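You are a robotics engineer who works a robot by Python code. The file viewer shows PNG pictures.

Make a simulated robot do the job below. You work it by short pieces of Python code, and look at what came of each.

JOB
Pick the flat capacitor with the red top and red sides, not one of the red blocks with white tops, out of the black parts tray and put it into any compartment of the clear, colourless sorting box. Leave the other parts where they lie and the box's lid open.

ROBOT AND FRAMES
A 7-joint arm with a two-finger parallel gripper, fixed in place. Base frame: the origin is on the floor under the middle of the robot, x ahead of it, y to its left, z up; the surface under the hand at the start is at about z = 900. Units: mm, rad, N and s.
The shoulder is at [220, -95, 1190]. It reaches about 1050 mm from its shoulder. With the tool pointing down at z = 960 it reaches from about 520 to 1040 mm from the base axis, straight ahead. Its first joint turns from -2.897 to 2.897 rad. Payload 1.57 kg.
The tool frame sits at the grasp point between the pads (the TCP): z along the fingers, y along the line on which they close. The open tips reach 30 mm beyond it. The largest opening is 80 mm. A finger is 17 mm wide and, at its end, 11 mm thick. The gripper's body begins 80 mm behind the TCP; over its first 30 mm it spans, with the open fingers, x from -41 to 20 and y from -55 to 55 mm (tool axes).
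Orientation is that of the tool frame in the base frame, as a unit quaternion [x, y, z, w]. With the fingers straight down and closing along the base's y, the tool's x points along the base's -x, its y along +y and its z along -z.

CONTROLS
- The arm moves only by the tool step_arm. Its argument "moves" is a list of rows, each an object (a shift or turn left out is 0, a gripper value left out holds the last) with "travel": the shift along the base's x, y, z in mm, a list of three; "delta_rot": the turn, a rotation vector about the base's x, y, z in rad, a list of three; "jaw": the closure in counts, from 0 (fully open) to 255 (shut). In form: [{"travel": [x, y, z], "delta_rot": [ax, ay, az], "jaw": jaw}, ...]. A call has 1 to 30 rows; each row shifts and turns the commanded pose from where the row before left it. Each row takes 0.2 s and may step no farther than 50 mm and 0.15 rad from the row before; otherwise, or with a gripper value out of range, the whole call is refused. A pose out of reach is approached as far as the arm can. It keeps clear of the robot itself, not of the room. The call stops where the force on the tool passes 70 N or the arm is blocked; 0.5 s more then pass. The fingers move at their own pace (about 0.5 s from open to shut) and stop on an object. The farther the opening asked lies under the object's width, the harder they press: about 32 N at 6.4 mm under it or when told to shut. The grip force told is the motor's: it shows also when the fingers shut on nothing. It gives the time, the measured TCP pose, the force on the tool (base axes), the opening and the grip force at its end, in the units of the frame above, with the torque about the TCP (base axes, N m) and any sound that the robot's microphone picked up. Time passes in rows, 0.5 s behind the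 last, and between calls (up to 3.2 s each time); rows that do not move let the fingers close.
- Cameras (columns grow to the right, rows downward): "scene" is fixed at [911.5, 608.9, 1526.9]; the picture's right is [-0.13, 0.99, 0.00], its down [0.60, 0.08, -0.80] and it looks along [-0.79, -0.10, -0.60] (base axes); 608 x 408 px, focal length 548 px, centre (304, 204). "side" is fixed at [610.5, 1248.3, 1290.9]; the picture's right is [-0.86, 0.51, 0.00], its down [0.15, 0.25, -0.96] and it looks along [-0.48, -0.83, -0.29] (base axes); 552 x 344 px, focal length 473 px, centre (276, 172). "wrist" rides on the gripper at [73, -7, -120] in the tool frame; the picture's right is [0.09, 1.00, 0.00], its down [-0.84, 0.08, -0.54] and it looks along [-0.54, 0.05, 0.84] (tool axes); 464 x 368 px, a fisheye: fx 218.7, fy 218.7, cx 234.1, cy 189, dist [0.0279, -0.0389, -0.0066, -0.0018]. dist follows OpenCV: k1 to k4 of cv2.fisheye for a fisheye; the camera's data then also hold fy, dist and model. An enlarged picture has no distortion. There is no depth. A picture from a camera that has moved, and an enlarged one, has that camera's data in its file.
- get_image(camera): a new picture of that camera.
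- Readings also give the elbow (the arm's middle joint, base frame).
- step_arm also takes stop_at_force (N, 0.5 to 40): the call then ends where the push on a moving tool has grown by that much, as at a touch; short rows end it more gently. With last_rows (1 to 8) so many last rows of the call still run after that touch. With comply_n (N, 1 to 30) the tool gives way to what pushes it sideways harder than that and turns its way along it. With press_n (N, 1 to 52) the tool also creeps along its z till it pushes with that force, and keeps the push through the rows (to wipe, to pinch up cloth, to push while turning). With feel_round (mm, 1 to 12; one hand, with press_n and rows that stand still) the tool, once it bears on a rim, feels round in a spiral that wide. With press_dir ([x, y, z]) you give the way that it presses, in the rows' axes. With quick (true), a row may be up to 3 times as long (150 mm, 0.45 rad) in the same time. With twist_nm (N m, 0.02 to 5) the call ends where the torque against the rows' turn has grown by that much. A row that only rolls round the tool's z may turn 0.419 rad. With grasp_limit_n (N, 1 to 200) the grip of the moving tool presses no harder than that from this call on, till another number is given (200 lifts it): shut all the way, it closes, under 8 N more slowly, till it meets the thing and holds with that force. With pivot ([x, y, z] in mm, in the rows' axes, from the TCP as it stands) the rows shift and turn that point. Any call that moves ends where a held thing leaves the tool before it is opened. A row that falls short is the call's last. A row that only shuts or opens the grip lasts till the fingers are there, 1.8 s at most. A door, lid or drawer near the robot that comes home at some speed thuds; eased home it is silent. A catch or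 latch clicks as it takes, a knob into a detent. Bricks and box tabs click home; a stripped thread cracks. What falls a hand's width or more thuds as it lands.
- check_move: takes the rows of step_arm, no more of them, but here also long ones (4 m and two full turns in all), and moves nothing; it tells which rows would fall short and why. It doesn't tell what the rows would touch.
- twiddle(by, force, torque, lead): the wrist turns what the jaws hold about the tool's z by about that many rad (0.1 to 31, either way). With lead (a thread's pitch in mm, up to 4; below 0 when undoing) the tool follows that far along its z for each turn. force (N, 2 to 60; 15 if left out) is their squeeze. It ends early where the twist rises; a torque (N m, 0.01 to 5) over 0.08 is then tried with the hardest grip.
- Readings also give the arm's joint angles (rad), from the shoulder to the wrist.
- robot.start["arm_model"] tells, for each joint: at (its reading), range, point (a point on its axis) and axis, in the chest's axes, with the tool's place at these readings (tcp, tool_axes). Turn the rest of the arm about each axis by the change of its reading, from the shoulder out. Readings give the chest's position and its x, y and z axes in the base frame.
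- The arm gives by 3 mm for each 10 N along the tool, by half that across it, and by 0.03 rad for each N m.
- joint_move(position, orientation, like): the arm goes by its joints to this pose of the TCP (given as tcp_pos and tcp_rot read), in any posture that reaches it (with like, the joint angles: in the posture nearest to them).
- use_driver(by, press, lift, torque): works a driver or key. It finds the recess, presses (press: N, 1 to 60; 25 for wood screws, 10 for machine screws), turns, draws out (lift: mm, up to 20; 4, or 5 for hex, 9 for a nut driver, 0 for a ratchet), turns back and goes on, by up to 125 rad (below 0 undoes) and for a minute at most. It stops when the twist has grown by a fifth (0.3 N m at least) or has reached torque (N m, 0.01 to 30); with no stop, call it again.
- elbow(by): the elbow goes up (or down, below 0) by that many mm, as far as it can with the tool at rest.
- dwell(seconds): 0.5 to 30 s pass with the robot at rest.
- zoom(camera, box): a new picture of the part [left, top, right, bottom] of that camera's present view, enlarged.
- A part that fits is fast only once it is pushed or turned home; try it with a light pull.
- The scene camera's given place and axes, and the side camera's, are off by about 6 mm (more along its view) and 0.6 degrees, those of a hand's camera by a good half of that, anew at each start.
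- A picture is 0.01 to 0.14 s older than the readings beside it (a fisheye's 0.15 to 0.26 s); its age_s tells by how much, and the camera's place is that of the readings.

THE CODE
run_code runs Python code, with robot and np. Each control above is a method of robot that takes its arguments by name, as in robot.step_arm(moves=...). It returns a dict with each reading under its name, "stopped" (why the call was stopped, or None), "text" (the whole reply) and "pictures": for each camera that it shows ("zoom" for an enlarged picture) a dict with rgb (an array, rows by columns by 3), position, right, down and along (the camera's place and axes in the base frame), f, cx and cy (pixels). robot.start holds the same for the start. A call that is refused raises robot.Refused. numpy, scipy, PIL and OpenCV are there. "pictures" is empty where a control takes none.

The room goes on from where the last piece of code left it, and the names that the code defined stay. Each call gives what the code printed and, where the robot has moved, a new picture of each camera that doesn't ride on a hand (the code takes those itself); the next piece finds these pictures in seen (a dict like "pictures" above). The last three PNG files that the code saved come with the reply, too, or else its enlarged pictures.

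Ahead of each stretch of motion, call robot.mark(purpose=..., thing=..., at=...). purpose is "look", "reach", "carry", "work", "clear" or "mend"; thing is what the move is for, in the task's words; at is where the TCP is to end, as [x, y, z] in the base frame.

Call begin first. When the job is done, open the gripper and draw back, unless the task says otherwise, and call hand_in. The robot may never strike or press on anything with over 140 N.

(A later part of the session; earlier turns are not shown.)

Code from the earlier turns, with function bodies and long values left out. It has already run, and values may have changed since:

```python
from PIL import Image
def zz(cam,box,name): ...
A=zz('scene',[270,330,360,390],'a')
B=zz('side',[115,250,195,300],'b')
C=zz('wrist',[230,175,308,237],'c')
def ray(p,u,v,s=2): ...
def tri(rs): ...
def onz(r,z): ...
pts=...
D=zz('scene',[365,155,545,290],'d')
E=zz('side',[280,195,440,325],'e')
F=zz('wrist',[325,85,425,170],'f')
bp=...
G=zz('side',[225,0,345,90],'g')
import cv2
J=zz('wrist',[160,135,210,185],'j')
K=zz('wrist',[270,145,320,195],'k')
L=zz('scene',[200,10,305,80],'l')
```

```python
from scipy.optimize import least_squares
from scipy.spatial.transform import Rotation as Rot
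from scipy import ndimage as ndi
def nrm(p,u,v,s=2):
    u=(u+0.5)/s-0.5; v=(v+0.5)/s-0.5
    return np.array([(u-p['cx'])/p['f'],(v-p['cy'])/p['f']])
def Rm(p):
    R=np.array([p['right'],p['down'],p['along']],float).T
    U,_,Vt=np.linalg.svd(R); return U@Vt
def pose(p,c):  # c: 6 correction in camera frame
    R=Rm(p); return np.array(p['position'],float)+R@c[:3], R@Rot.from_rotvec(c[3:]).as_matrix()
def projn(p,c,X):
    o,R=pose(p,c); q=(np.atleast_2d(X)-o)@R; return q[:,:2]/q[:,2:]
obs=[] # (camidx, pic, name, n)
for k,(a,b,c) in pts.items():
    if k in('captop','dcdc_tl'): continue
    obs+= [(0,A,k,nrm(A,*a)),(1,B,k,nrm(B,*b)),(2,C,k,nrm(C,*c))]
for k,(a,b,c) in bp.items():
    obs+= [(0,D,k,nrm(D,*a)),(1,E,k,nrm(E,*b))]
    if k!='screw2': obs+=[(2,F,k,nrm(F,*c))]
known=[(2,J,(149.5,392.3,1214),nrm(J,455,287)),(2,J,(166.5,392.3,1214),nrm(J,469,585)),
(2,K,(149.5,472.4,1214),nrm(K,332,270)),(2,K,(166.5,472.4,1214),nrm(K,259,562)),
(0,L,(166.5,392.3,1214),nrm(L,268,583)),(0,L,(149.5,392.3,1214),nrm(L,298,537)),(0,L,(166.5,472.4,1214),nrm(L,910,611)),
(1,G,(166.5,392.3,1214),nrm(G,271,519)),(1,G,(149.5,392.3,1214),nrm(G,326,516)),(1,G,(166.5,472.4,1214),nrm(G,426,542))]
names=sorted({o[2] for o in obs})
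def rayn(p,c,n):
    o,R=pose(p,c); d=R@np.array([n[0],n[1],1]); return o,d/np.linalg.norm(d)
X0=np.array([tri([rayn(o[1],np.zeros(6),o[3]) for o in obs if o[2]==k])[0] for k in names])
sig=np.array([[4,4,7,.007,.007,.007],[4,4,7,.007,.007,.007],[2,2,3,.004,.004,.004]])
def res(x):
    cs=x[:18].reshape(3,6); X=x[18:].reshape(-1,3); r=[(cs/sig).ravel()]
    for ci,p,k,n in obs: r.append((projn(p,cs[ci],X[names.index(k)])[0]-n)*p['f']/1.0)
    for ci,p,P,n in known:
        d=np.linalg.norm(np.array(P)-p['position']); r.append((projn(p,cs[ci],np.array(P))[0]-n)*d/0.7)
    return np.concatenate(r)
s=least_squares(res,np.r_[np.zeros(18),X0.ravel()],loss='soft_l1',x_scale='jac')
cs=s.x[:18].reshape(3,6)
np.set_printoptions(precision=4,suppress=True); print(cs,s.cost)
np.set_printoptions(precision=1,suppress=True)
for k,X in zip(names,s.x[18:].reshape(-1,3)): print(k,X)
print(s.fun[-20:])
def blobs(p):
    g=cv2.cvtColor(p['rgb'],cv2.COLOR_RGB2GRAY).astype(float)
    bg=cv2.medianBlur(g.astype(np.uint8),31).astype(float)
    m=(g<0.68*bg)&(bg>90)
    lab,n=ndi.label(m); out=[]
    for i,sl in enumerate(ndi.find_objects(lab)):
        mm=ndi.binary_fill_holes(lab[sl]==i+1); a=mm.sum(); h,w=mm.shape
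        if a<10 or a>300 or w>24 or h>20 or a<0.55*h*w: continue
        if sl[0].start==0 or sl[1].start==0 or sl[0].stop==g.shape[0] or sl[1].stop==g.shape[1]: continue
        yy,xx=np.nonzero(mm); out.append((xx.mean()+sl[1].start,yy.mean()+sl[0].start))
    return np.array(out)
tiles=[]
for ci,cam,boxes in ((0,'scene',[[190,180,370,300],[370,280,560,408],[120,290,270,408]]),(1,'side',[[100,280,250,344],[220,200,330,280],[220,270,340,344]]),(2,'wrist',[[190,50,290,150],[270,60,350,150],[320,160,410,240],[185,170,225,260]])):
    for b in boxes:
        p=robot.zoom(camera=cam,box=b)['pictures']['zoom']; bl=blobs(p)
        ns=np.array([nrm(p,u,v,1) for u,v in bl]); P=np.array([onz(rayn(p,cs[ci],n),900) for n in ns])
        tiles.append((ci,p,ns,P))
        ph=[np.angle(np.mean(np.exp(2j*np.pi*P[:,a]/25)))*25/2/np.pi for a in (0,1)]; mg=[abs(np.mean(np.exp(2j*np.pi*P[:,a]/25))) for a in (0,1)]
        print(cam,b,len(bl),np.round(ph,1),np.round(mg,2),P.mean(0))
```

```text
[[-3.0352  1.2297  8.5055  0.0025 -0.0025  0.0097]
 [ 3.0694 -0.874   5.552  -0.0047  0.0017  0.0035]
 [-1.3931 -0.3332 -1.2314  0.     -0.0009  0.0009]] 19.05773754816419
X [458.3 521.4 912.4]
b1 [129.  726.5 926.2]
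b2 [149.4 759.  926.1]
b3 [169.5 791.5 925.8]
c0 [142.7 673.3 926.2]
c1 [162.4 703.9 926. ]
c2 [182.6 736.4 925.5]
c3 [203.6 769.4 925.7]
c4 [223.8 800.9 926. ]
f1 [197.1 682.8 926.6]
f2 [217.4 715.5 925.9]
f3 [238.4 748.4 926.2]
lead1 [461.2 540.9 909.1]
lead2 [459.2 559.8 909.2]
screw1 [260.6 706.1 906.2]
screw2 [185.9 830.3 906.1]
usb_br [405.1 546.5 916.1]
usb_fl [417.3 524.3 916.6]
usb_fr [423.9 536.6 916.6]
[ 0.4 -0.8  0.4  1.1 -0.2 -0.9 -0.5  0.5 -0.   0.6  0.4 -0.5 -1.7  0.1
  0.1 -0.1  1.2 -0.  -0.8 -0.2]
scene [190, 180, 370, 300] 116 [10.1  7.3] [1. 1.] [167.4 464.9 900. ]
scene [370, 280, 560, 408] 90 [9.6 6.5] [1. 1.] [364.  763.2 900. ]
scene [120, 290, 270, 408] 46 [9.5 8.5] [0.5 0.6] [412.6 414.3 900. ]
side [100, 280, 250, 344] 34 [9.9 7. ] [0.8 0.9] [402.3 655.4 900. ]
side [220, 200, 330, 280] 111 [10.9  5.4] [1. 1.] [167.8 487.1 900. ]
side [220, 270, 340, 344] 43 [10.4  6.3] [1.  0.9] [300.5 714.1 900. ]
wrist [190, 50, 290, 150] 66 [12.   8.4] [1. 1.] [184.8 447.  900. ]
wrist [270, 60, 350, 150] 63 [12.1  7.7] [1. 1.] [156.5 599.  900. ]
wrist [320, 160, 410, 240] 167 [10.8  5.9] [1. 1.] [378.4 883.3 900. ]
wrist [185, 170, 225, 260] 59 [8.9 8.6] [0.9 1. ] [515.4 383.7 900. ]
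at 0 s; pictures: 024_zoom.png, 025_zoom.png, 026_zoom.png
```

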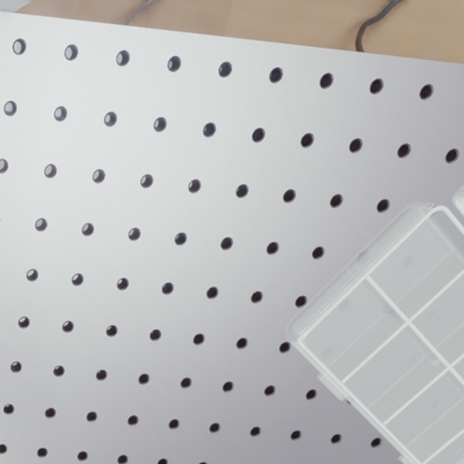

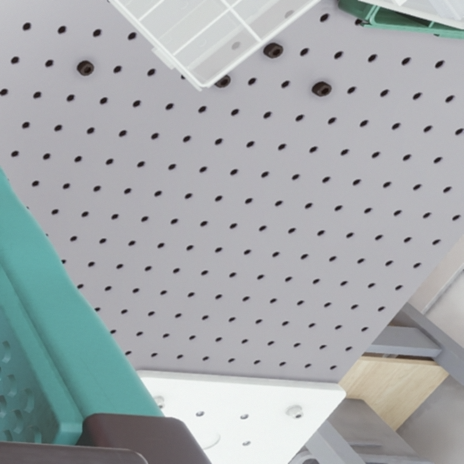

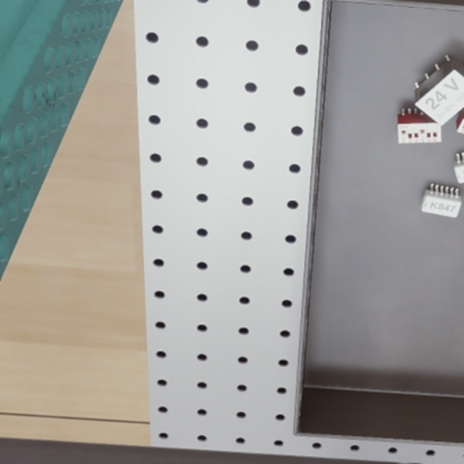

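```python
hol=[]
for ci,p,ns,P in tiles:
    idx=np.round((P[:,:2]-[10.3,7])/25); e=np.linalg.norm(P[:,:2]-[10.3,7]-idx*25,axis=1); ok=e<4
    hol.append((ci,p,ns[ok],idx[ok]*25-[300,600]))
def grid(g,xy):
    c,s_=np.cos(g[3]),np.sin(g[3]); return np.c_[g[0]+c*xy[:,0]-s_*xy[:,1],g[1]+s_*xy[:,0]+c*xy[:,1],np.full(len(xy),g[2])]
def res2(x):
    g=x[-4:]; cs=x[:18].reshape(3,6); r=[res(x[:-4])]
    for ci,p,ns,xy in hol: r.append(((projn(p,cs[ci],grid(g,xy))-ns)*p['f']/0.7).ravel())
    return np.concatenate(r)
s2=least_squares(res2,np.r_[s.x,310.3,607,900,0],loss='soft_l1',x_scale='jac')
cs=s2.x[:18].reshape(3,6); g=s2.x[-4:]
np.set_printoptions(precision=4,suppress=True); print(cs,g,s2.cost,len(s2.fun))
np.set_printoptions(precision=1,suppress=True)
XP=dict(zip(names,s2.x[18:-4].reshape(-1,3)))
for k,X in XP.items(): print(k,X)
print(res(s2.x[:-4])[-20:])
def rc(p,ci,u,v,s=2): return rayn(p,cs[ci],nrm(p,u,v,s))
print('cap 7 top',tri([rc(A,0,520,387),rc(B,1,399,303)]))
print('cap top',tri([rc(A,0,525,415),rc(B,1,368,322),rc(C,2,437,545)]))
print('usb bottom',tri([rc(A,0,433,275),rc(B,1,536,286)]))
print('K817 foot',tri([rc(A,0,253,607),rc(B,1,163,332)]))
print('dcdc front corner top',tri([rc(A,0,722,394),rc(B,1,456,372),rc(C,2,521,539)]))
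def topview(p,c,z,x0,x1,y0,y1,k=10):
    xs=np.arange(x0,x1,1/k); ys=np.arange(y0,y1,1/k)
    Y,X=np.meshgrid(ys,xs); P=np.c_[X.ravel(),Y.ravel(),np.full(X.size,z)]
    n=projn(p,c,P); u=(n[:,0]*p['f']+p['cx']).reshape(X.shape).astype(np.float32); v=(n[:,1]*p['f']+p['cy']).reshape(X.shape).astype(np.float32)
    im=cv2.remap(p['rgb'],u,v,cv2.INTER_CUBIC).copy()
    for x in range(int(np.ceil(x0/10))*10,int(x1),10):
        cv2.line(im,(0,int((x-x0)*k)),(im.shape[1],int((x-x0)*k)),(0,120,255),1); cv2.putText(im,str(x),(2,int((x-x0)*k)-2),0,0.45,(0,0,255),1)
    for y in range(int(np.ceil(y0/10))*10,int(y1),10):
        cv2.line(im,(int((y-y0)*k),0),(int((y-y0)*k),im.shape[0]),(0,120,255),1); cv2.putText(im,str(y),(int((y-y0)*k)+2,12),0,0.45,(0,0,255),1)
    return im
Image.fromarray(topview(A,cs[0],913,395,485,500,610)).save('ta.png')
Image.fromarray(topview(C,cs[2],913,395,485,500,610)).save('tc.png')
Image.fromarray(topview(A,cs[0],906,395,485,500,610)).save('tb.png')
```

```text
[[-3.1456  1.6317  3.8224  0.0011 -0.0016  0.0092]
 [ 1.4438 -3.1818 -0.0279 -0.0081  0.0034  0.0044]
 [-1.0344 -0.9527 -3.3286 -0.0043 -0.0014 -0.001 ]] [312.5744 608.369  899.6369   0.0011] 159.4115264071269 1670
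X [461.2 522.3 912.1]
b1 [129.3 728.3 924.9]
b2 [150.  760.9 924.9]
b3 [170.3 793.6 924.7]
c0 [143.2 674.8 924.9]
c1 [163.  705.6 924.9]
c2 [183.5 738.2 924.4]
c3 [204.6 771.4 924.7]
c4 [225.  803.1 925.1]
f1 [198.1 684.4 925.5]
f2 [218.6 717.2 925. ]
f3 [239.9 750.4 925.4]
lead1 [463.9 541.9 908.6]
lead2 [461.9 560.8 908.7]
screw1 [262.2 707.8 905.3]
screw2 [187.1 832.7 905.3]
usb_br [407.6 547.5 915.5]
usb_fl [419.6 525.2 915.6]
usb_fr [426.4 537.6 916.1]
[ 0.8 -0.5  0.7  1.1 -1.3 -0.5 -1.5  0.5  0.2 -0.1  0.6 -1.1 -2.1 -0.5
  0.3  0.2  1.2  0.2 -0.7  0.4]
cap 7 top (array([445.6, 548.9, 912.8]), [0.2, 0.2])
cap top (array([449.4, 550. , 912.5]), [0.3, 0.4, 0.2])
usb bottom (array([426.5, 537.6, 904.3]), [0.1, 0.1])
K817 foot (array([468.1, 525. , 903.9]), [0.2, 0.2])
dcdc front corner top (array([444.8, 569.1, 913.5]), [0.1, 0.4, 0.3])
at 0 s; pictures: ta.png, tc.png, tb.png
```

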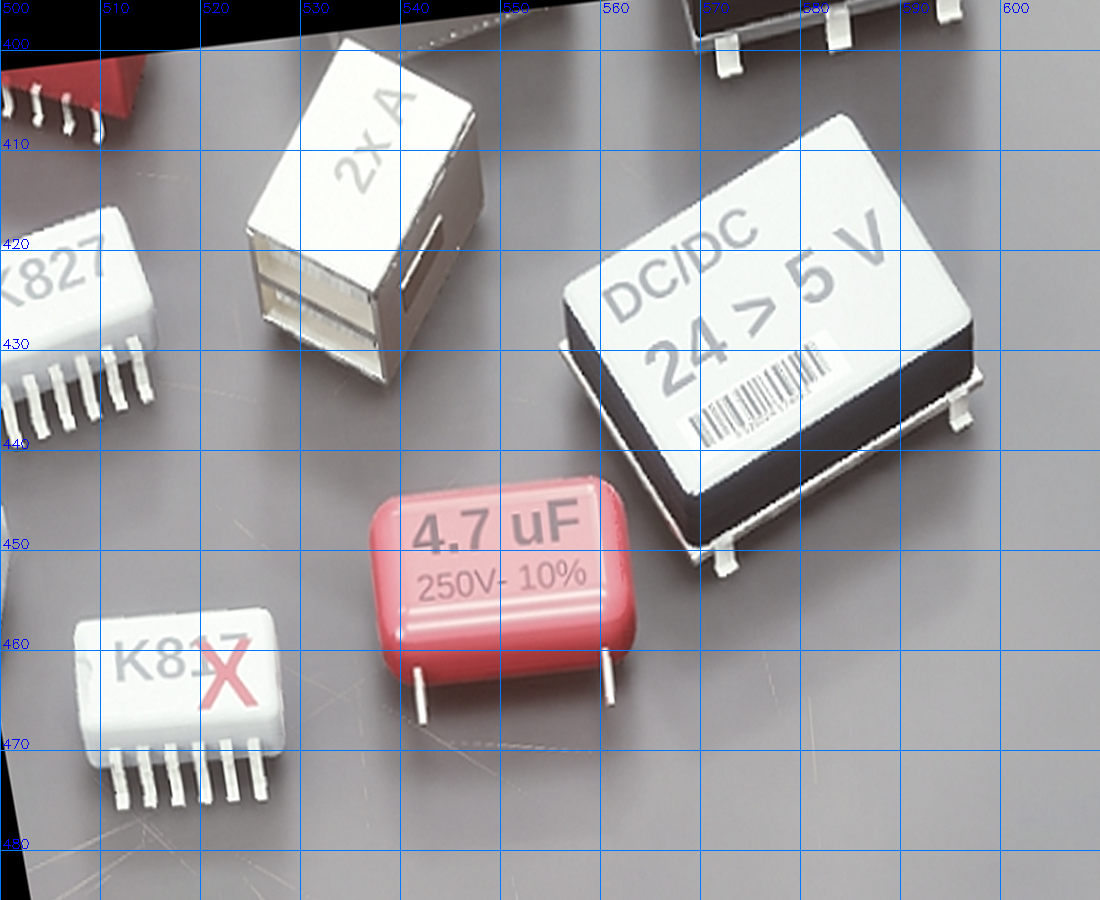

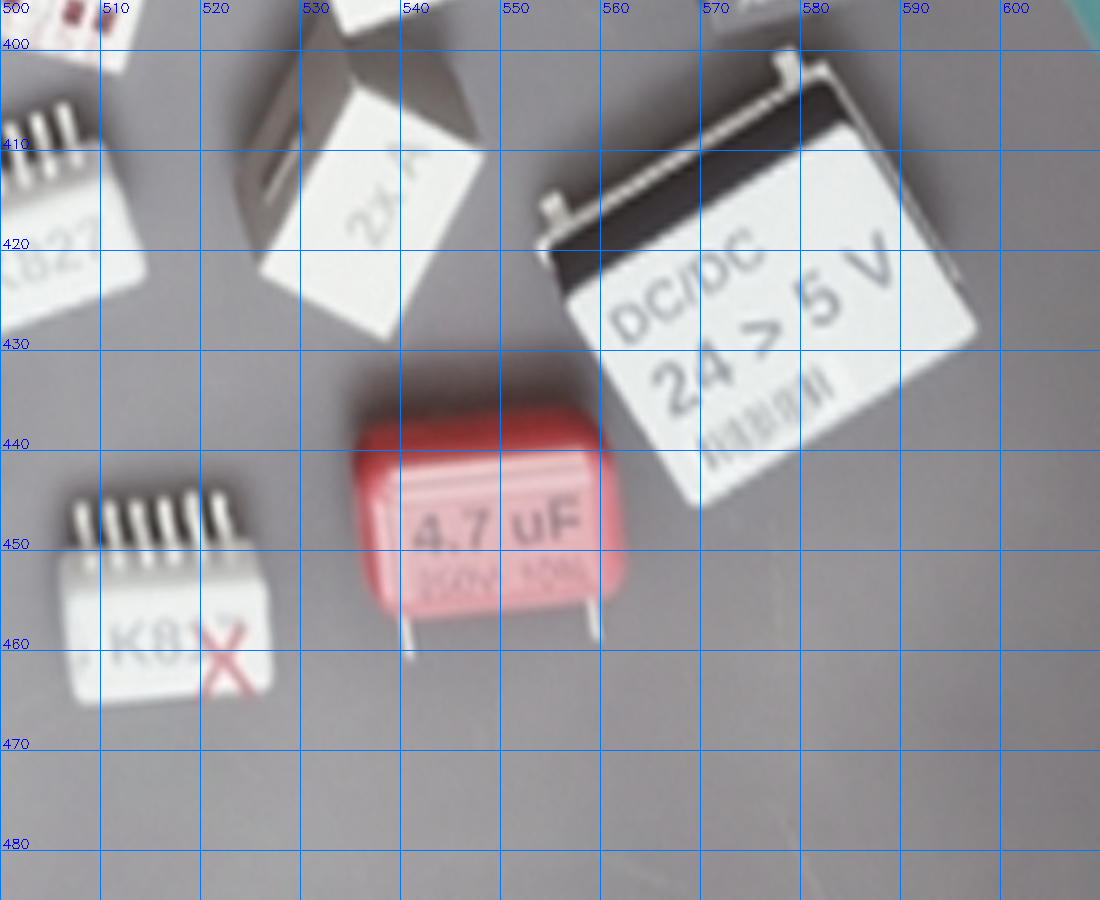

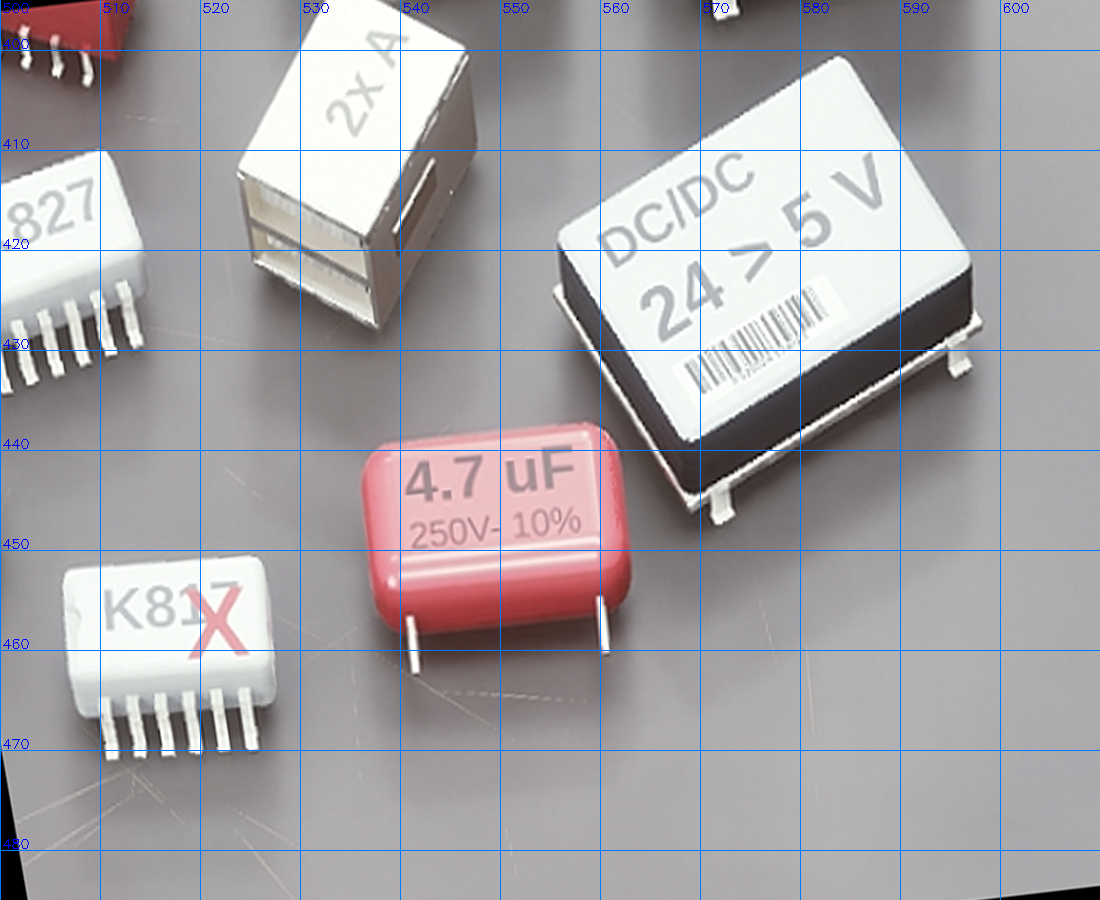

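```python
def prof(n,ramp=3):
    v=np.array([min(1,(i+0.7)/ramp,(n-i-0.3)/ramp) for i in range(n)]); return np.r_[0,np.cumsum(v)/v.sum()]
def bez(Ps,fr):
    Ps=np.array(Ps,float); t=np.linspace(0,1,400)[:,None]
    from math import comb
    n=len(Ps)-1; c=sum(comb(n,i)*(1-t)**(n-i)*t**i*Ps[i] for i in range(n+1))
    s=np.r_[0,np.cumsum(np.linalg.norm(np.diff(c,axis=0),axis=1))]; s/=s[-1]
    return np.array([np.interp(fr,s,c[:,k]) for k in range(3)]).T
def Rdown(phi): return Rot.from_rotvec([0,0,phi])*Rot.from_quat([0,1,0,0])
def mkrows(Ps,rv,n,nrot=None,jaw=None,ramp=3):
    P=bez(Ps,prof(n,ramp)); nrot=nrot or n; fr=np.r_[np.diff(prof(nrot,2)),np.zeros(n-nrot)]
    rows=[]
    for i in range(n):
        r={'travel':[float(a) for a in P[i+1]-P[i]],'delta_rot':[float(a) for a in np.array(rv)*fr[i]]}
        if jaw is not None: r['jaw']=int(jaw(i))
        rows.append(r)
    return rows
dl=XP['lead2']-XP['lead1']; print(np.degrees(np.arctan2(-dl[0],dl[1])))
phi=np.radians(96)
p0=np.array(robot.start['tcp_pos']); R0=Rot.from_quat(robot.start['tcp_rot'])
rv=(Rdown(phi)*R0.inv()).as_rotvec()
hov=np.array([449.8,549.8,962])
rows=mkrows([p0,[330,502,1190],[449.8,549.8,1110],hov],rv,16,14,jaw=lambda i:round(188*min(1,(i+1)/8)))
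print(max(np.linalg.norm(r['travel']) for r in rows),max(np.linalg.norm(r['delta_rot']) for r in rows))
print(robot.check_move(moves=rows+[{'travel':[0,0,-27]},{'travel':[0,0,70]},{'travel':[-250,170,0],'delta_rot':[0,0,-0.65]},{'travel':[0,0,-70]}])['text'])
```

```text
5.947951474735628
34.02676462515752 0.13512233728368903
every row is in reach
at 0 s; pictures: scene, side
```

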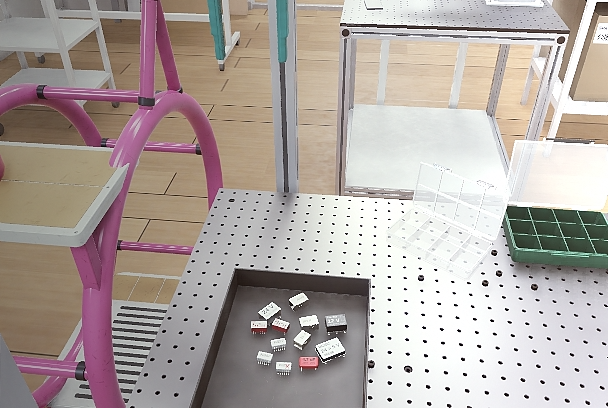

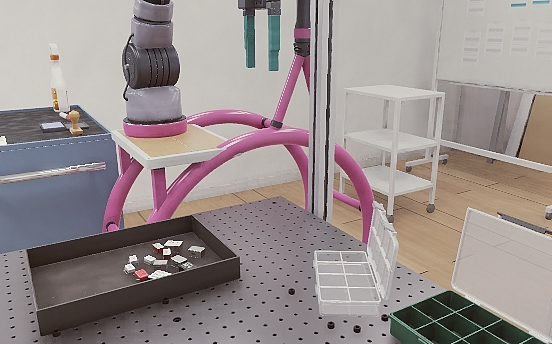

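```python
robot.mark(purpose='reach',thing='flat red capacitor',at=[449.8,549.8,935.5])
r1=robot.step_arm(moves=rows); print(r1['text'])
cmd=hov.copy()
W1=zz('wrist',[185,120,285,220],'w1')
A1=zz('scene',[270,315,360,375],'a1')
B1=zz('side',[105,240,185,290],'b1')
```

```text
time_s: 4.5
tcp_pos: [449.7, 550.6, 963.2]
tcp_rot: [0.742, -0.67, 0.002, 0.0]
contact_force: [-0.1, 0.7, 0.0]
torque: [-0.03, 0.03, -0.06]
opening: 21.4
grip_force: 0.0
joint angles: [-1.087, 0.939, 0.244, 1.384, -0.534, 0.991, -0.525]
elbow: [387.0, 239.5, 1414.0]
joints allow a turn about the tool's z of: [5.236, -2.793]
chest position: [221.6, 1.2, 1190.0]
chest axes: [[1.0, 0.0, -0.0008], [0.0, 1.0, -0.0009], [0.0008, 0.0009, 1.0]]
w1 4.42 times; it has an f, cx and cy of its own 966.6 227.4 322.1 (464, 464, 3)
a1 6.76 times; it has an f, cx and cy of its own 3701.7 229.7 -748.5 (408, 608, 3)
b1 6.88 times; it has an f, cx and cy of its own 3251.3 1177.3 -467.8 (344, 552, 3)
at 4 s; pictures: scene, side, w1.png, a1.png, b1.png
```

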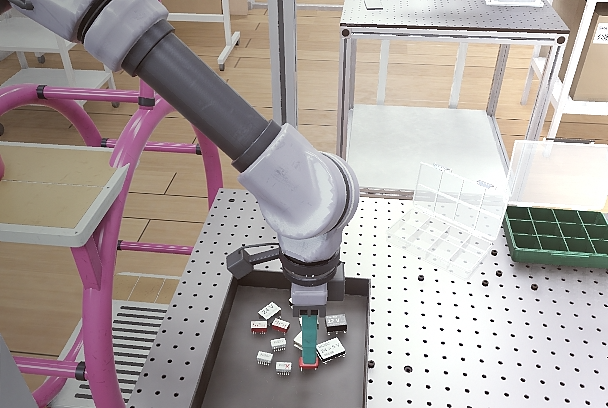

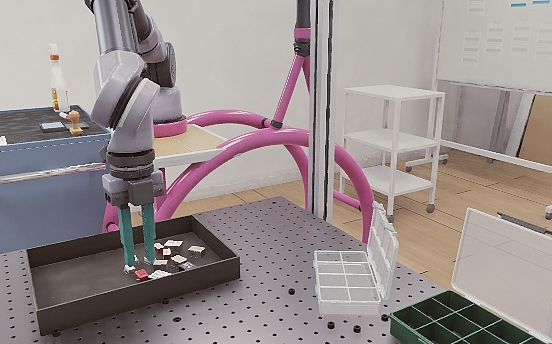

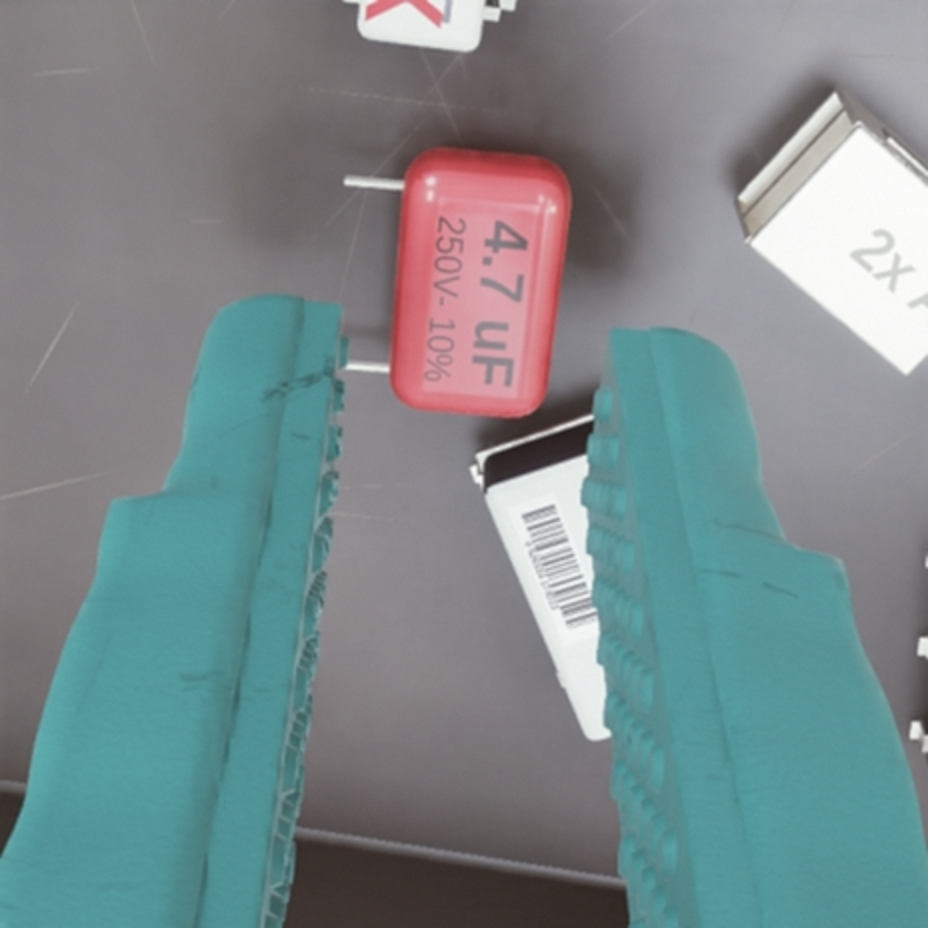

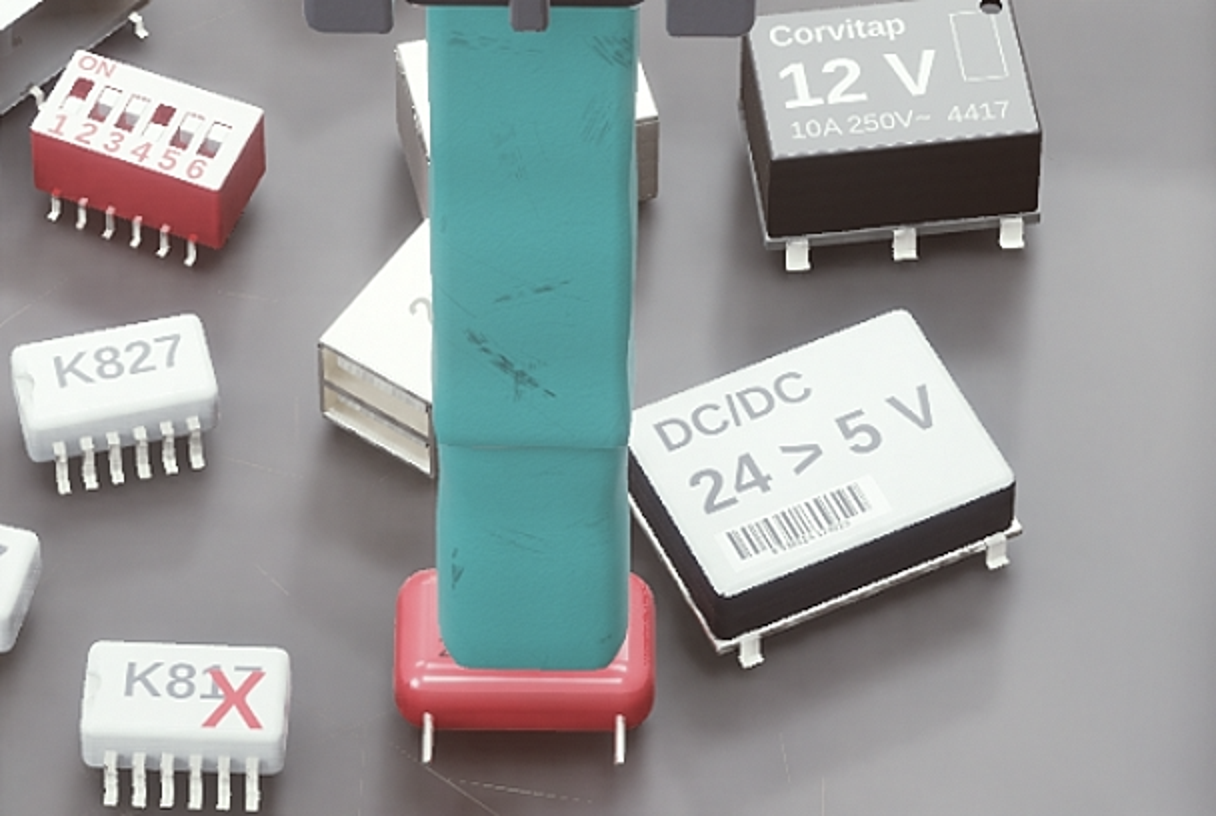

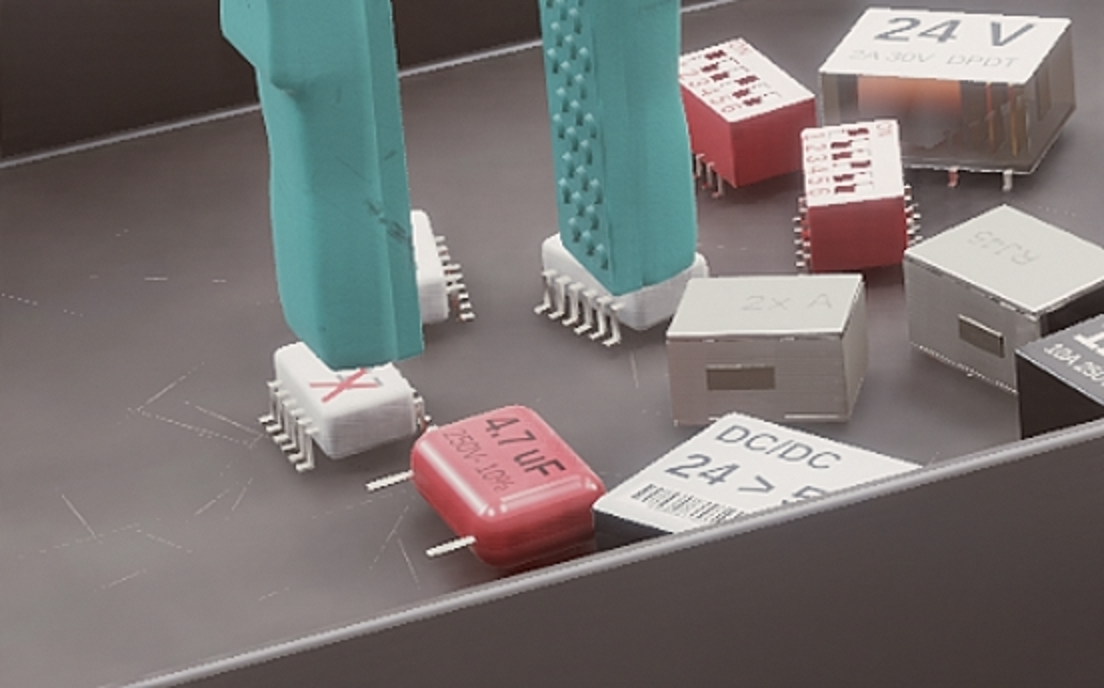

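```python
def toolpt(r,v): return np.array(r['tcp_pos'])+Rot.from_quat(r['tcp_rot']).apply(v)
def px(p,ci,X,s=2):
    n=projn(p,cs[ci],np.array(X))[0]; return (np.array([n[0]*p['f']+p['cx'],n[1]*p['f']+p['cy']])+0.5)*s-0.5
h=r1['opening']/2
for sx in (1,-1):
    for sy in (1,-1):
        X=toolpt(r1,[8.5*sx,h*sy,30]); print(sx,sy,X,'scene',px(A1,0,X),'side',px(B1,1,X),'wrist',px(W1,2,X))
print('lead1',tri([rc(A,0,427,558),rc(B,1,231,350),rc(W1,2,345,181)]),onz(rc(W1,2,345,181),908.6))
print('usb',tri([rc(A,0,431,203),rc(B,1,530,196),rc(W1,2,747,241)]),onz(rc(W1,2,747,241),916))
print('usb',tri([rc(A,0,320,140),rc(B,1,553,141),rc(W1,2,857,121)]))
for uv in ((402,200),(390,370),(571,205),(549,380)): print(onz(rc(W1,2,*uv),909.5))
print('dcdc plate',onz(rc(W1,2,476,455),906.5),onz(rc(W1,2,592,415),906.5))
```

```text
1 1 [440.  541.  933.2] scene [446.1 402.9] side [548.9 247.4] wrist [609.3 343.7]
1 -1 [461.3 543.2 933.3] scene [441.  580.5] side [372.4 298.6] wrist [359.6 321.5]
-1 1 [438.3 557.9 933.1] scene [617.8 405.2] side [604.6 302.6] wrist [583.6 516.6]
-1 -1 [459.6 560.1 933.2] scene [616.8 583. ] side [425.8 355.6] wrist [347.  496.6]
lead1 (array([463.9, 541.1, 908. ]), [0.7, 0.4, 0.9]) [464.4 540.1 908.6]
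usb (array([426.4, 536.8, 915.5]), [0.8, 0.7, 1.0]) [427.2 535.8 916. ]
usb (array([419.8, 524.2, 915.4]), [1.0, 0.7, 1.2])
[458.8 540.6 909.5]
[456.9 558.1 909.5]
[443.  537.9 909.5]
[441.1 556.  909.5]
dcdc plate [446.2 567.2 906.5] [435.5 560.3 906.5]
at 4 s; pictures: none, as the robot has not moved
```

```python
r2=robot.step_arm(moves=[{'travel':[0,-0.7,-6]},{'travel':[0,-0.3,-7]},{'travel':[0,0,-5.5]}],stop_at_force=4); print(r2['text'])
W2=zz('wrist',[195,125,285,215],'w1')
A2=zz('scene',[270,325,360,385],'a1')
B2=zz('side',[105,245,185,295],'b1')
```

```text
time_s: 5.7
tcp_pos: [450.0, 549.9, 944.3]
tcp_rot: [0.742, -0.67, 0.002, 0.001]
contact_force: [0.0, -0.2, -0.1]
torque: [-0.01, 0.04, 0.0]
opening: 21.4
grip_force: 0.0
joint angles: [-1.087, 0.967, 0.241, 1.388, -0.532, 0.958, -0.511]
elbow: [386.0, 246.5, 1403.4]
joints allow a turn about the tool's z of: [5.236, -2.793]
chest position: [221.0, 0.5, 1189.0]
chest axes: [[1.0, 0.0, -0.0008], [0.0, 1.0, -0.0009], [0.0008, 0.0009, 1.0]]
w1 4.95 times; it has an f, cx and cy of its own 1081.9 200.5 331.8 (464, 464, 3)
a1 6.76 times; it has an f, cx and cy of its own 3701.7 229.7 -816.1 (408, 608, 3)
b1 6.88 times; it has an f, cx and cy of its own 3251.3 1177.3 -502.2 (344, 552, 3)
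at 6 s; pictures: scene, side, w1.png, a1.png, b1.png
```

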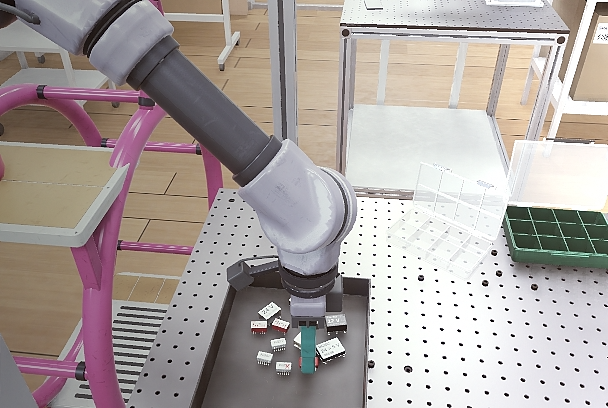

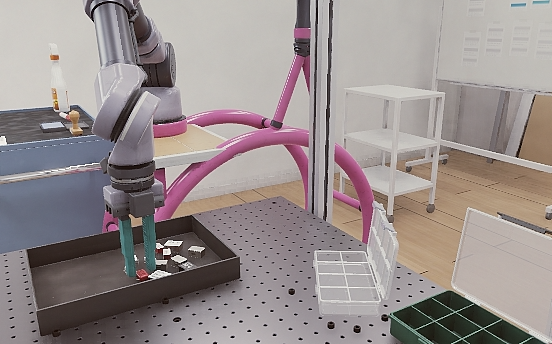

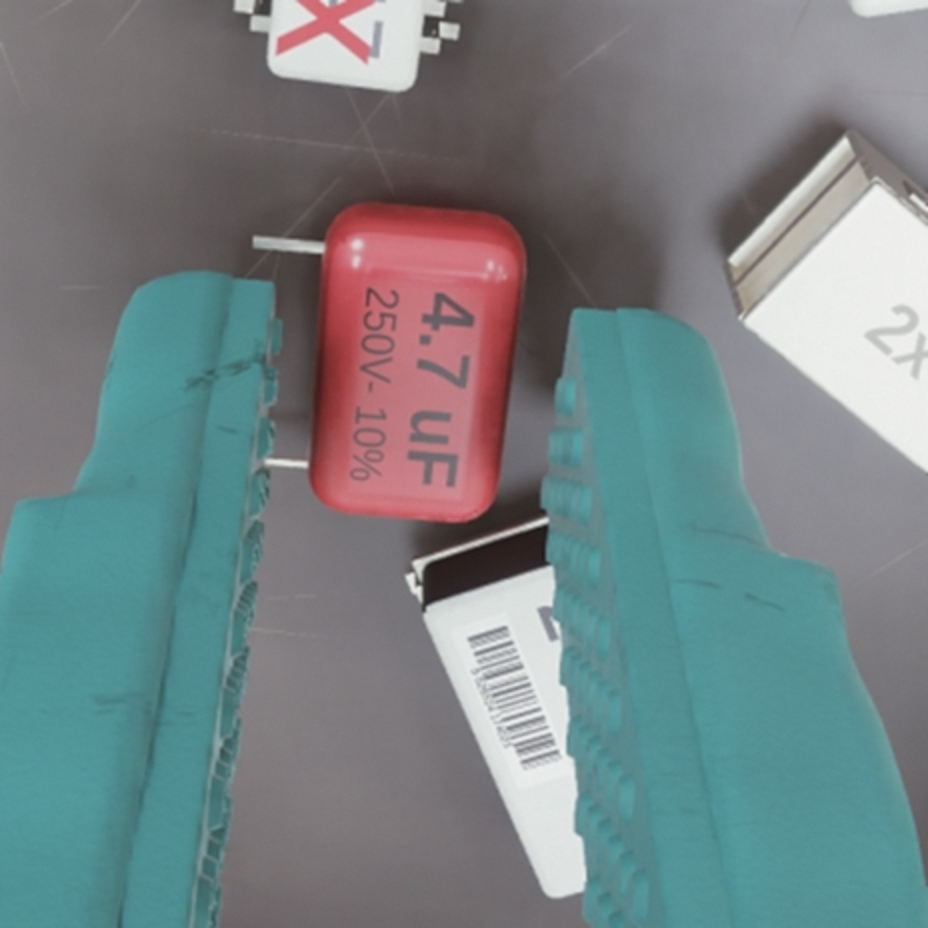

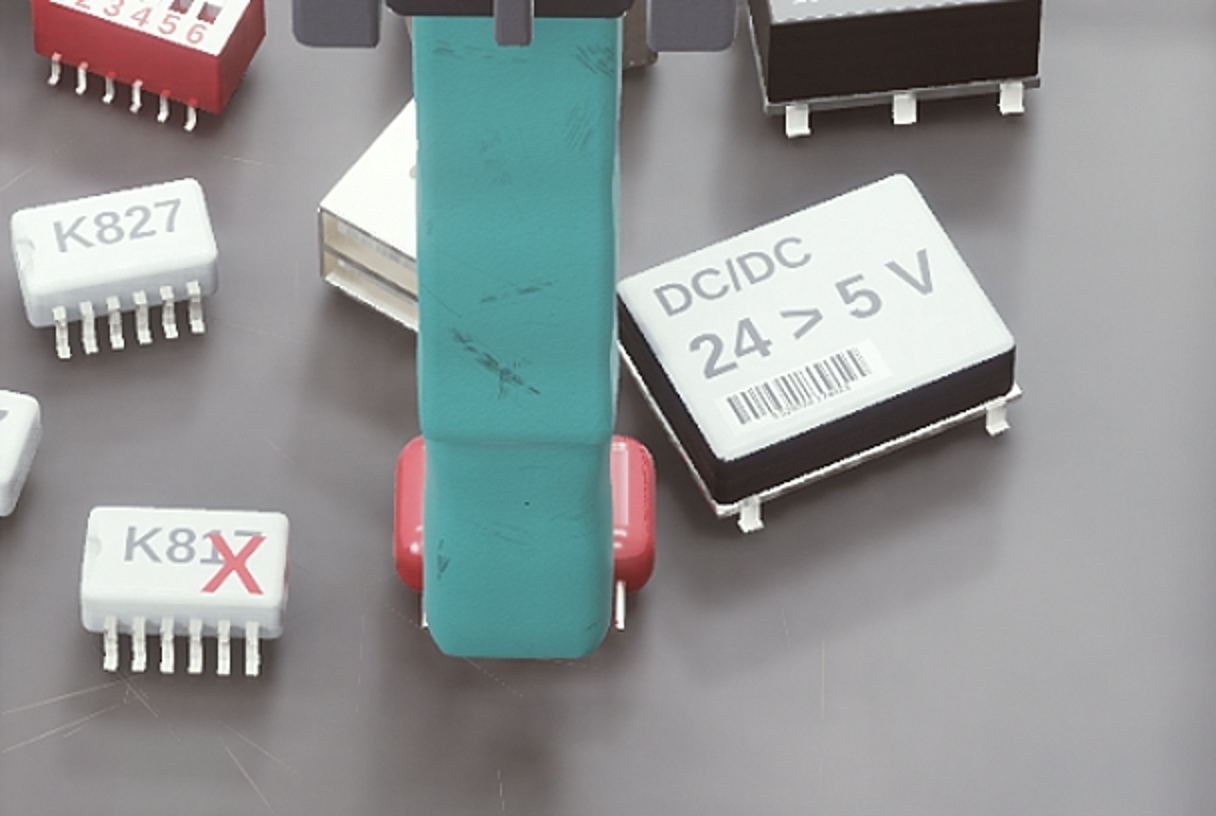

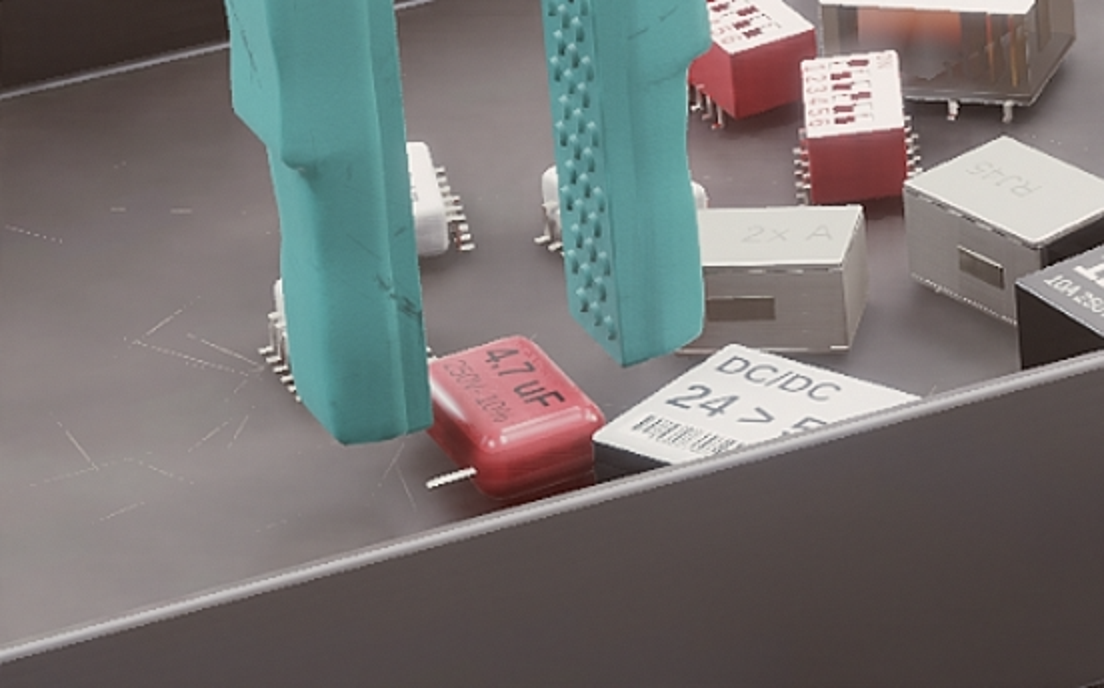

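```python
r3=robot.step_arm(moves=[{'travel':[0.3,0.45,-3.3]},{'travel':[0,0,-3.2]},{'travel':[0,0,-2]}],stop_at_force=3); print(r3['text'])
W3=zz('wrist',[195,125,285,215],'w1')
A3=zz('scene',[270,325,360,385],'a1')
B3=zz('side',[105,245,185,295],'b1')
```

```text
time_s: 6.8
tcp_pos: [449.4, 548.2, 939.8]
tcp_rot: [0.742, -0.67, 0.002, 0.001]
contact_force: [-0.4, -0.2, -0.4]
torque: [-0.02, -0.01, 0.02]
opening: 21.4
grip_force: 0.1
joint angles: [-1.087, 0.972, 0.239, 1.388, -0.532, 0.951, -0.508]
elbow: [387.7, 247.3, 1399.2]
joints allow a turn about the tool's z of: [5.061, -2.793]
chest position: [221.0, 0.5, 1189.0]
chest axes: [[1.0, 0.0, -0.0008], [0.0, 1.0, -0.0009], [0.0008, 0.0009, 1.0]]
stopped in row 3: the force on the tool changed by as much as was asked; the commanded pose now lies on the row's line, as far along as the tool got
w1 4.95 times; it has an f, cx and cy of its own 1081.9 200.5 331.8 (464, 464, 3)
a1 6.76 times; it has an f, cx and cy of its own 3701.7 229.7 -816.1 (408, 608, 3)
b1 6.88 times; it has an f, cx and cy of its own 3251.3 1177.3 -502.2 (344, 552, 3)
at 7 s; pictures: scene, side, w1.png, a1.png, b1.png
```

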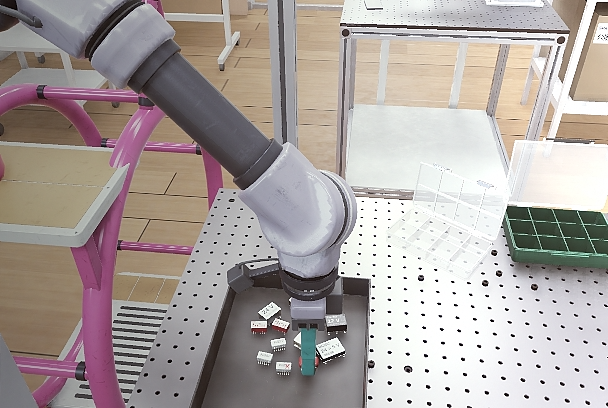

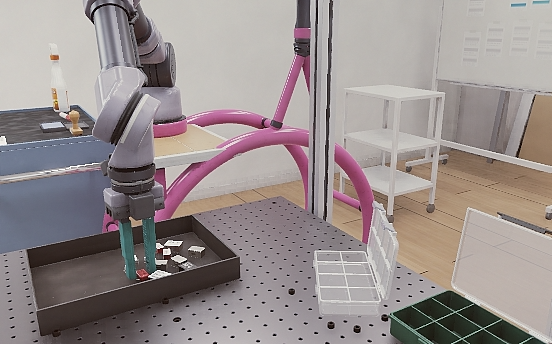

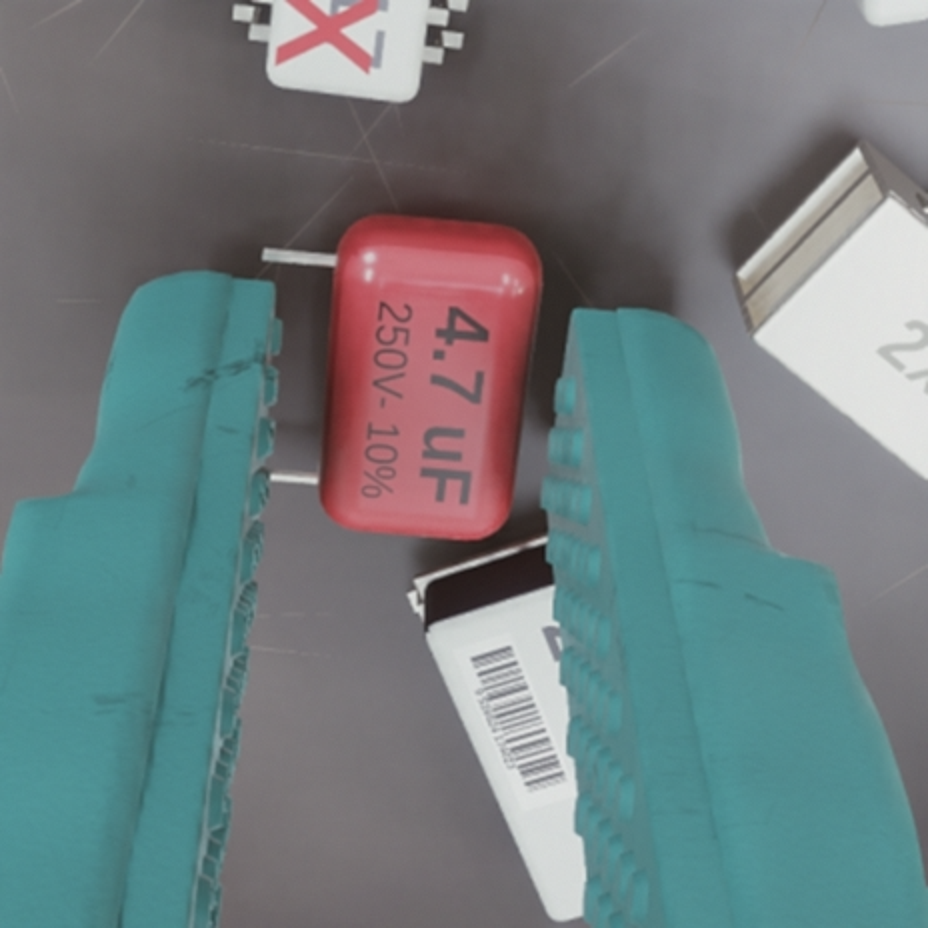

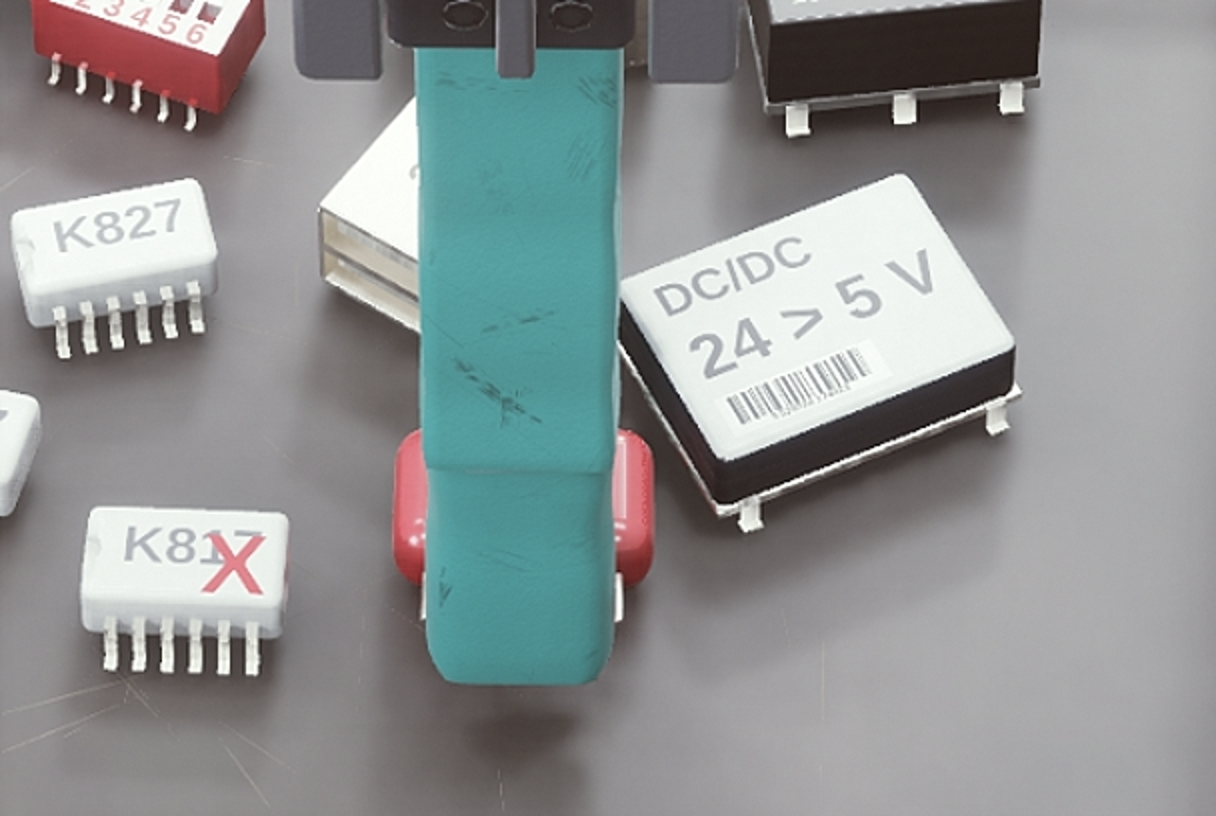

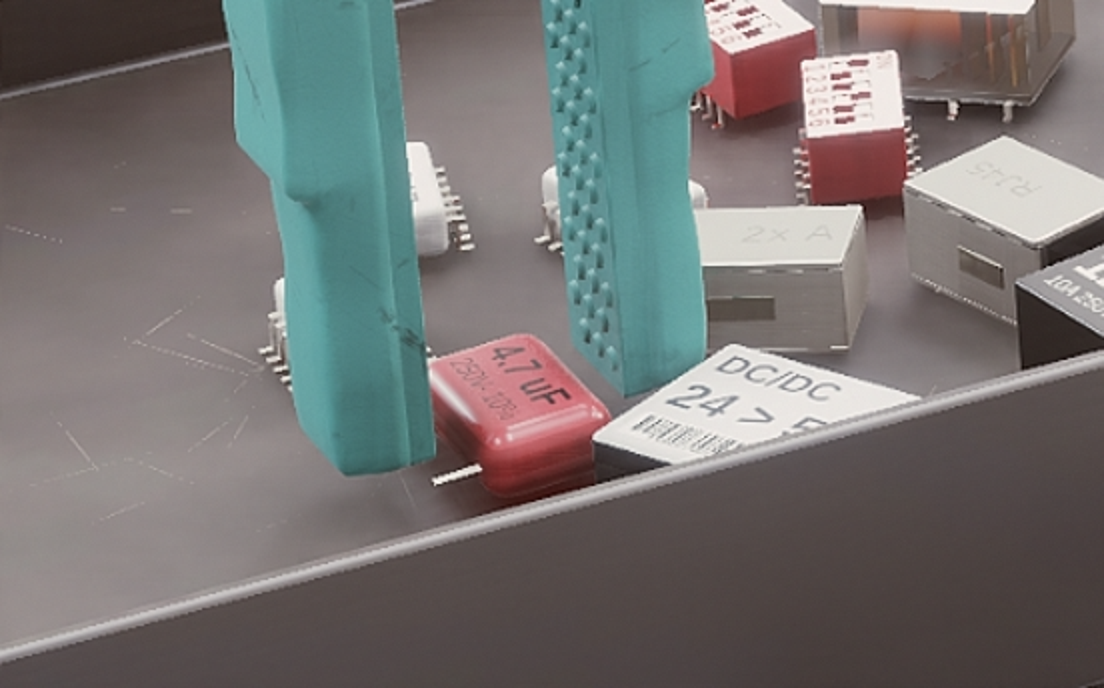

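```python
av=np.array([0.9945,0.1045,0])
robot.mark(purpose='reach',thing='flat red capacitor',at=[451.8,549.9,934.5])
r4=robot.step_arm(moves=[{'travel':list(av*0.7),'jaw':176},{'travel':list(av*0.8)},{'travel':list(av*0.4+[0,0,-0.5])},{'travel':[0,0,-2]},{'travel':[0,0,-1.8]},{'travel':[0,0,-1.2]}],stop_at_force=3); print(r4['text'])
W4=zz('wrist',[195,125,285,215],'w1')
A4=zz('scene',[270,325,360,385],'a1')
B4=zz('side',[105,245,185,295],'b1')
```

```text
time_s: 8.3
tcp_pos: [451.8, 550.6, 934.5]
tcp_rot: [0.742, -0.67, 0.002, 0.001]
contact_force: [-0.2, -0.8, -0.2]
torque: [0.01, 0.01, 0.01]
opening: 24.2
grip_force: 0.0
joint angles: [-1.086, 0.981, 0.239, 1.382, -0.532, 0.948, -0.51]
elbow: [389.4, 244.9, 1398.8]
joints allow a turn about the tool's z of: [5.061, -2.793]
chest position: [221.0, 0.5, 1189.0]
chest axes: [[1.0, 0.0, -0.0008], [0.0, 1.0, -0.0009], [0.0008, 0.0009, 1.0]]
w1 4.95 times; it has an f, cx and cy of its own 1081.9 200.5 331.8 (464, 464, 3)
a1 6.76 times; it has an f, cx and cy of its own 3701.7 229.7 -816.1 (408, 608, 3)
b1 6.88 times; it has an f, cx and cy of its own 3251.3 1177.3 -502.2 (344, 552, 3)
at 8 s; pictures: scene, side, w1.png, a1.png, b1.png
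```

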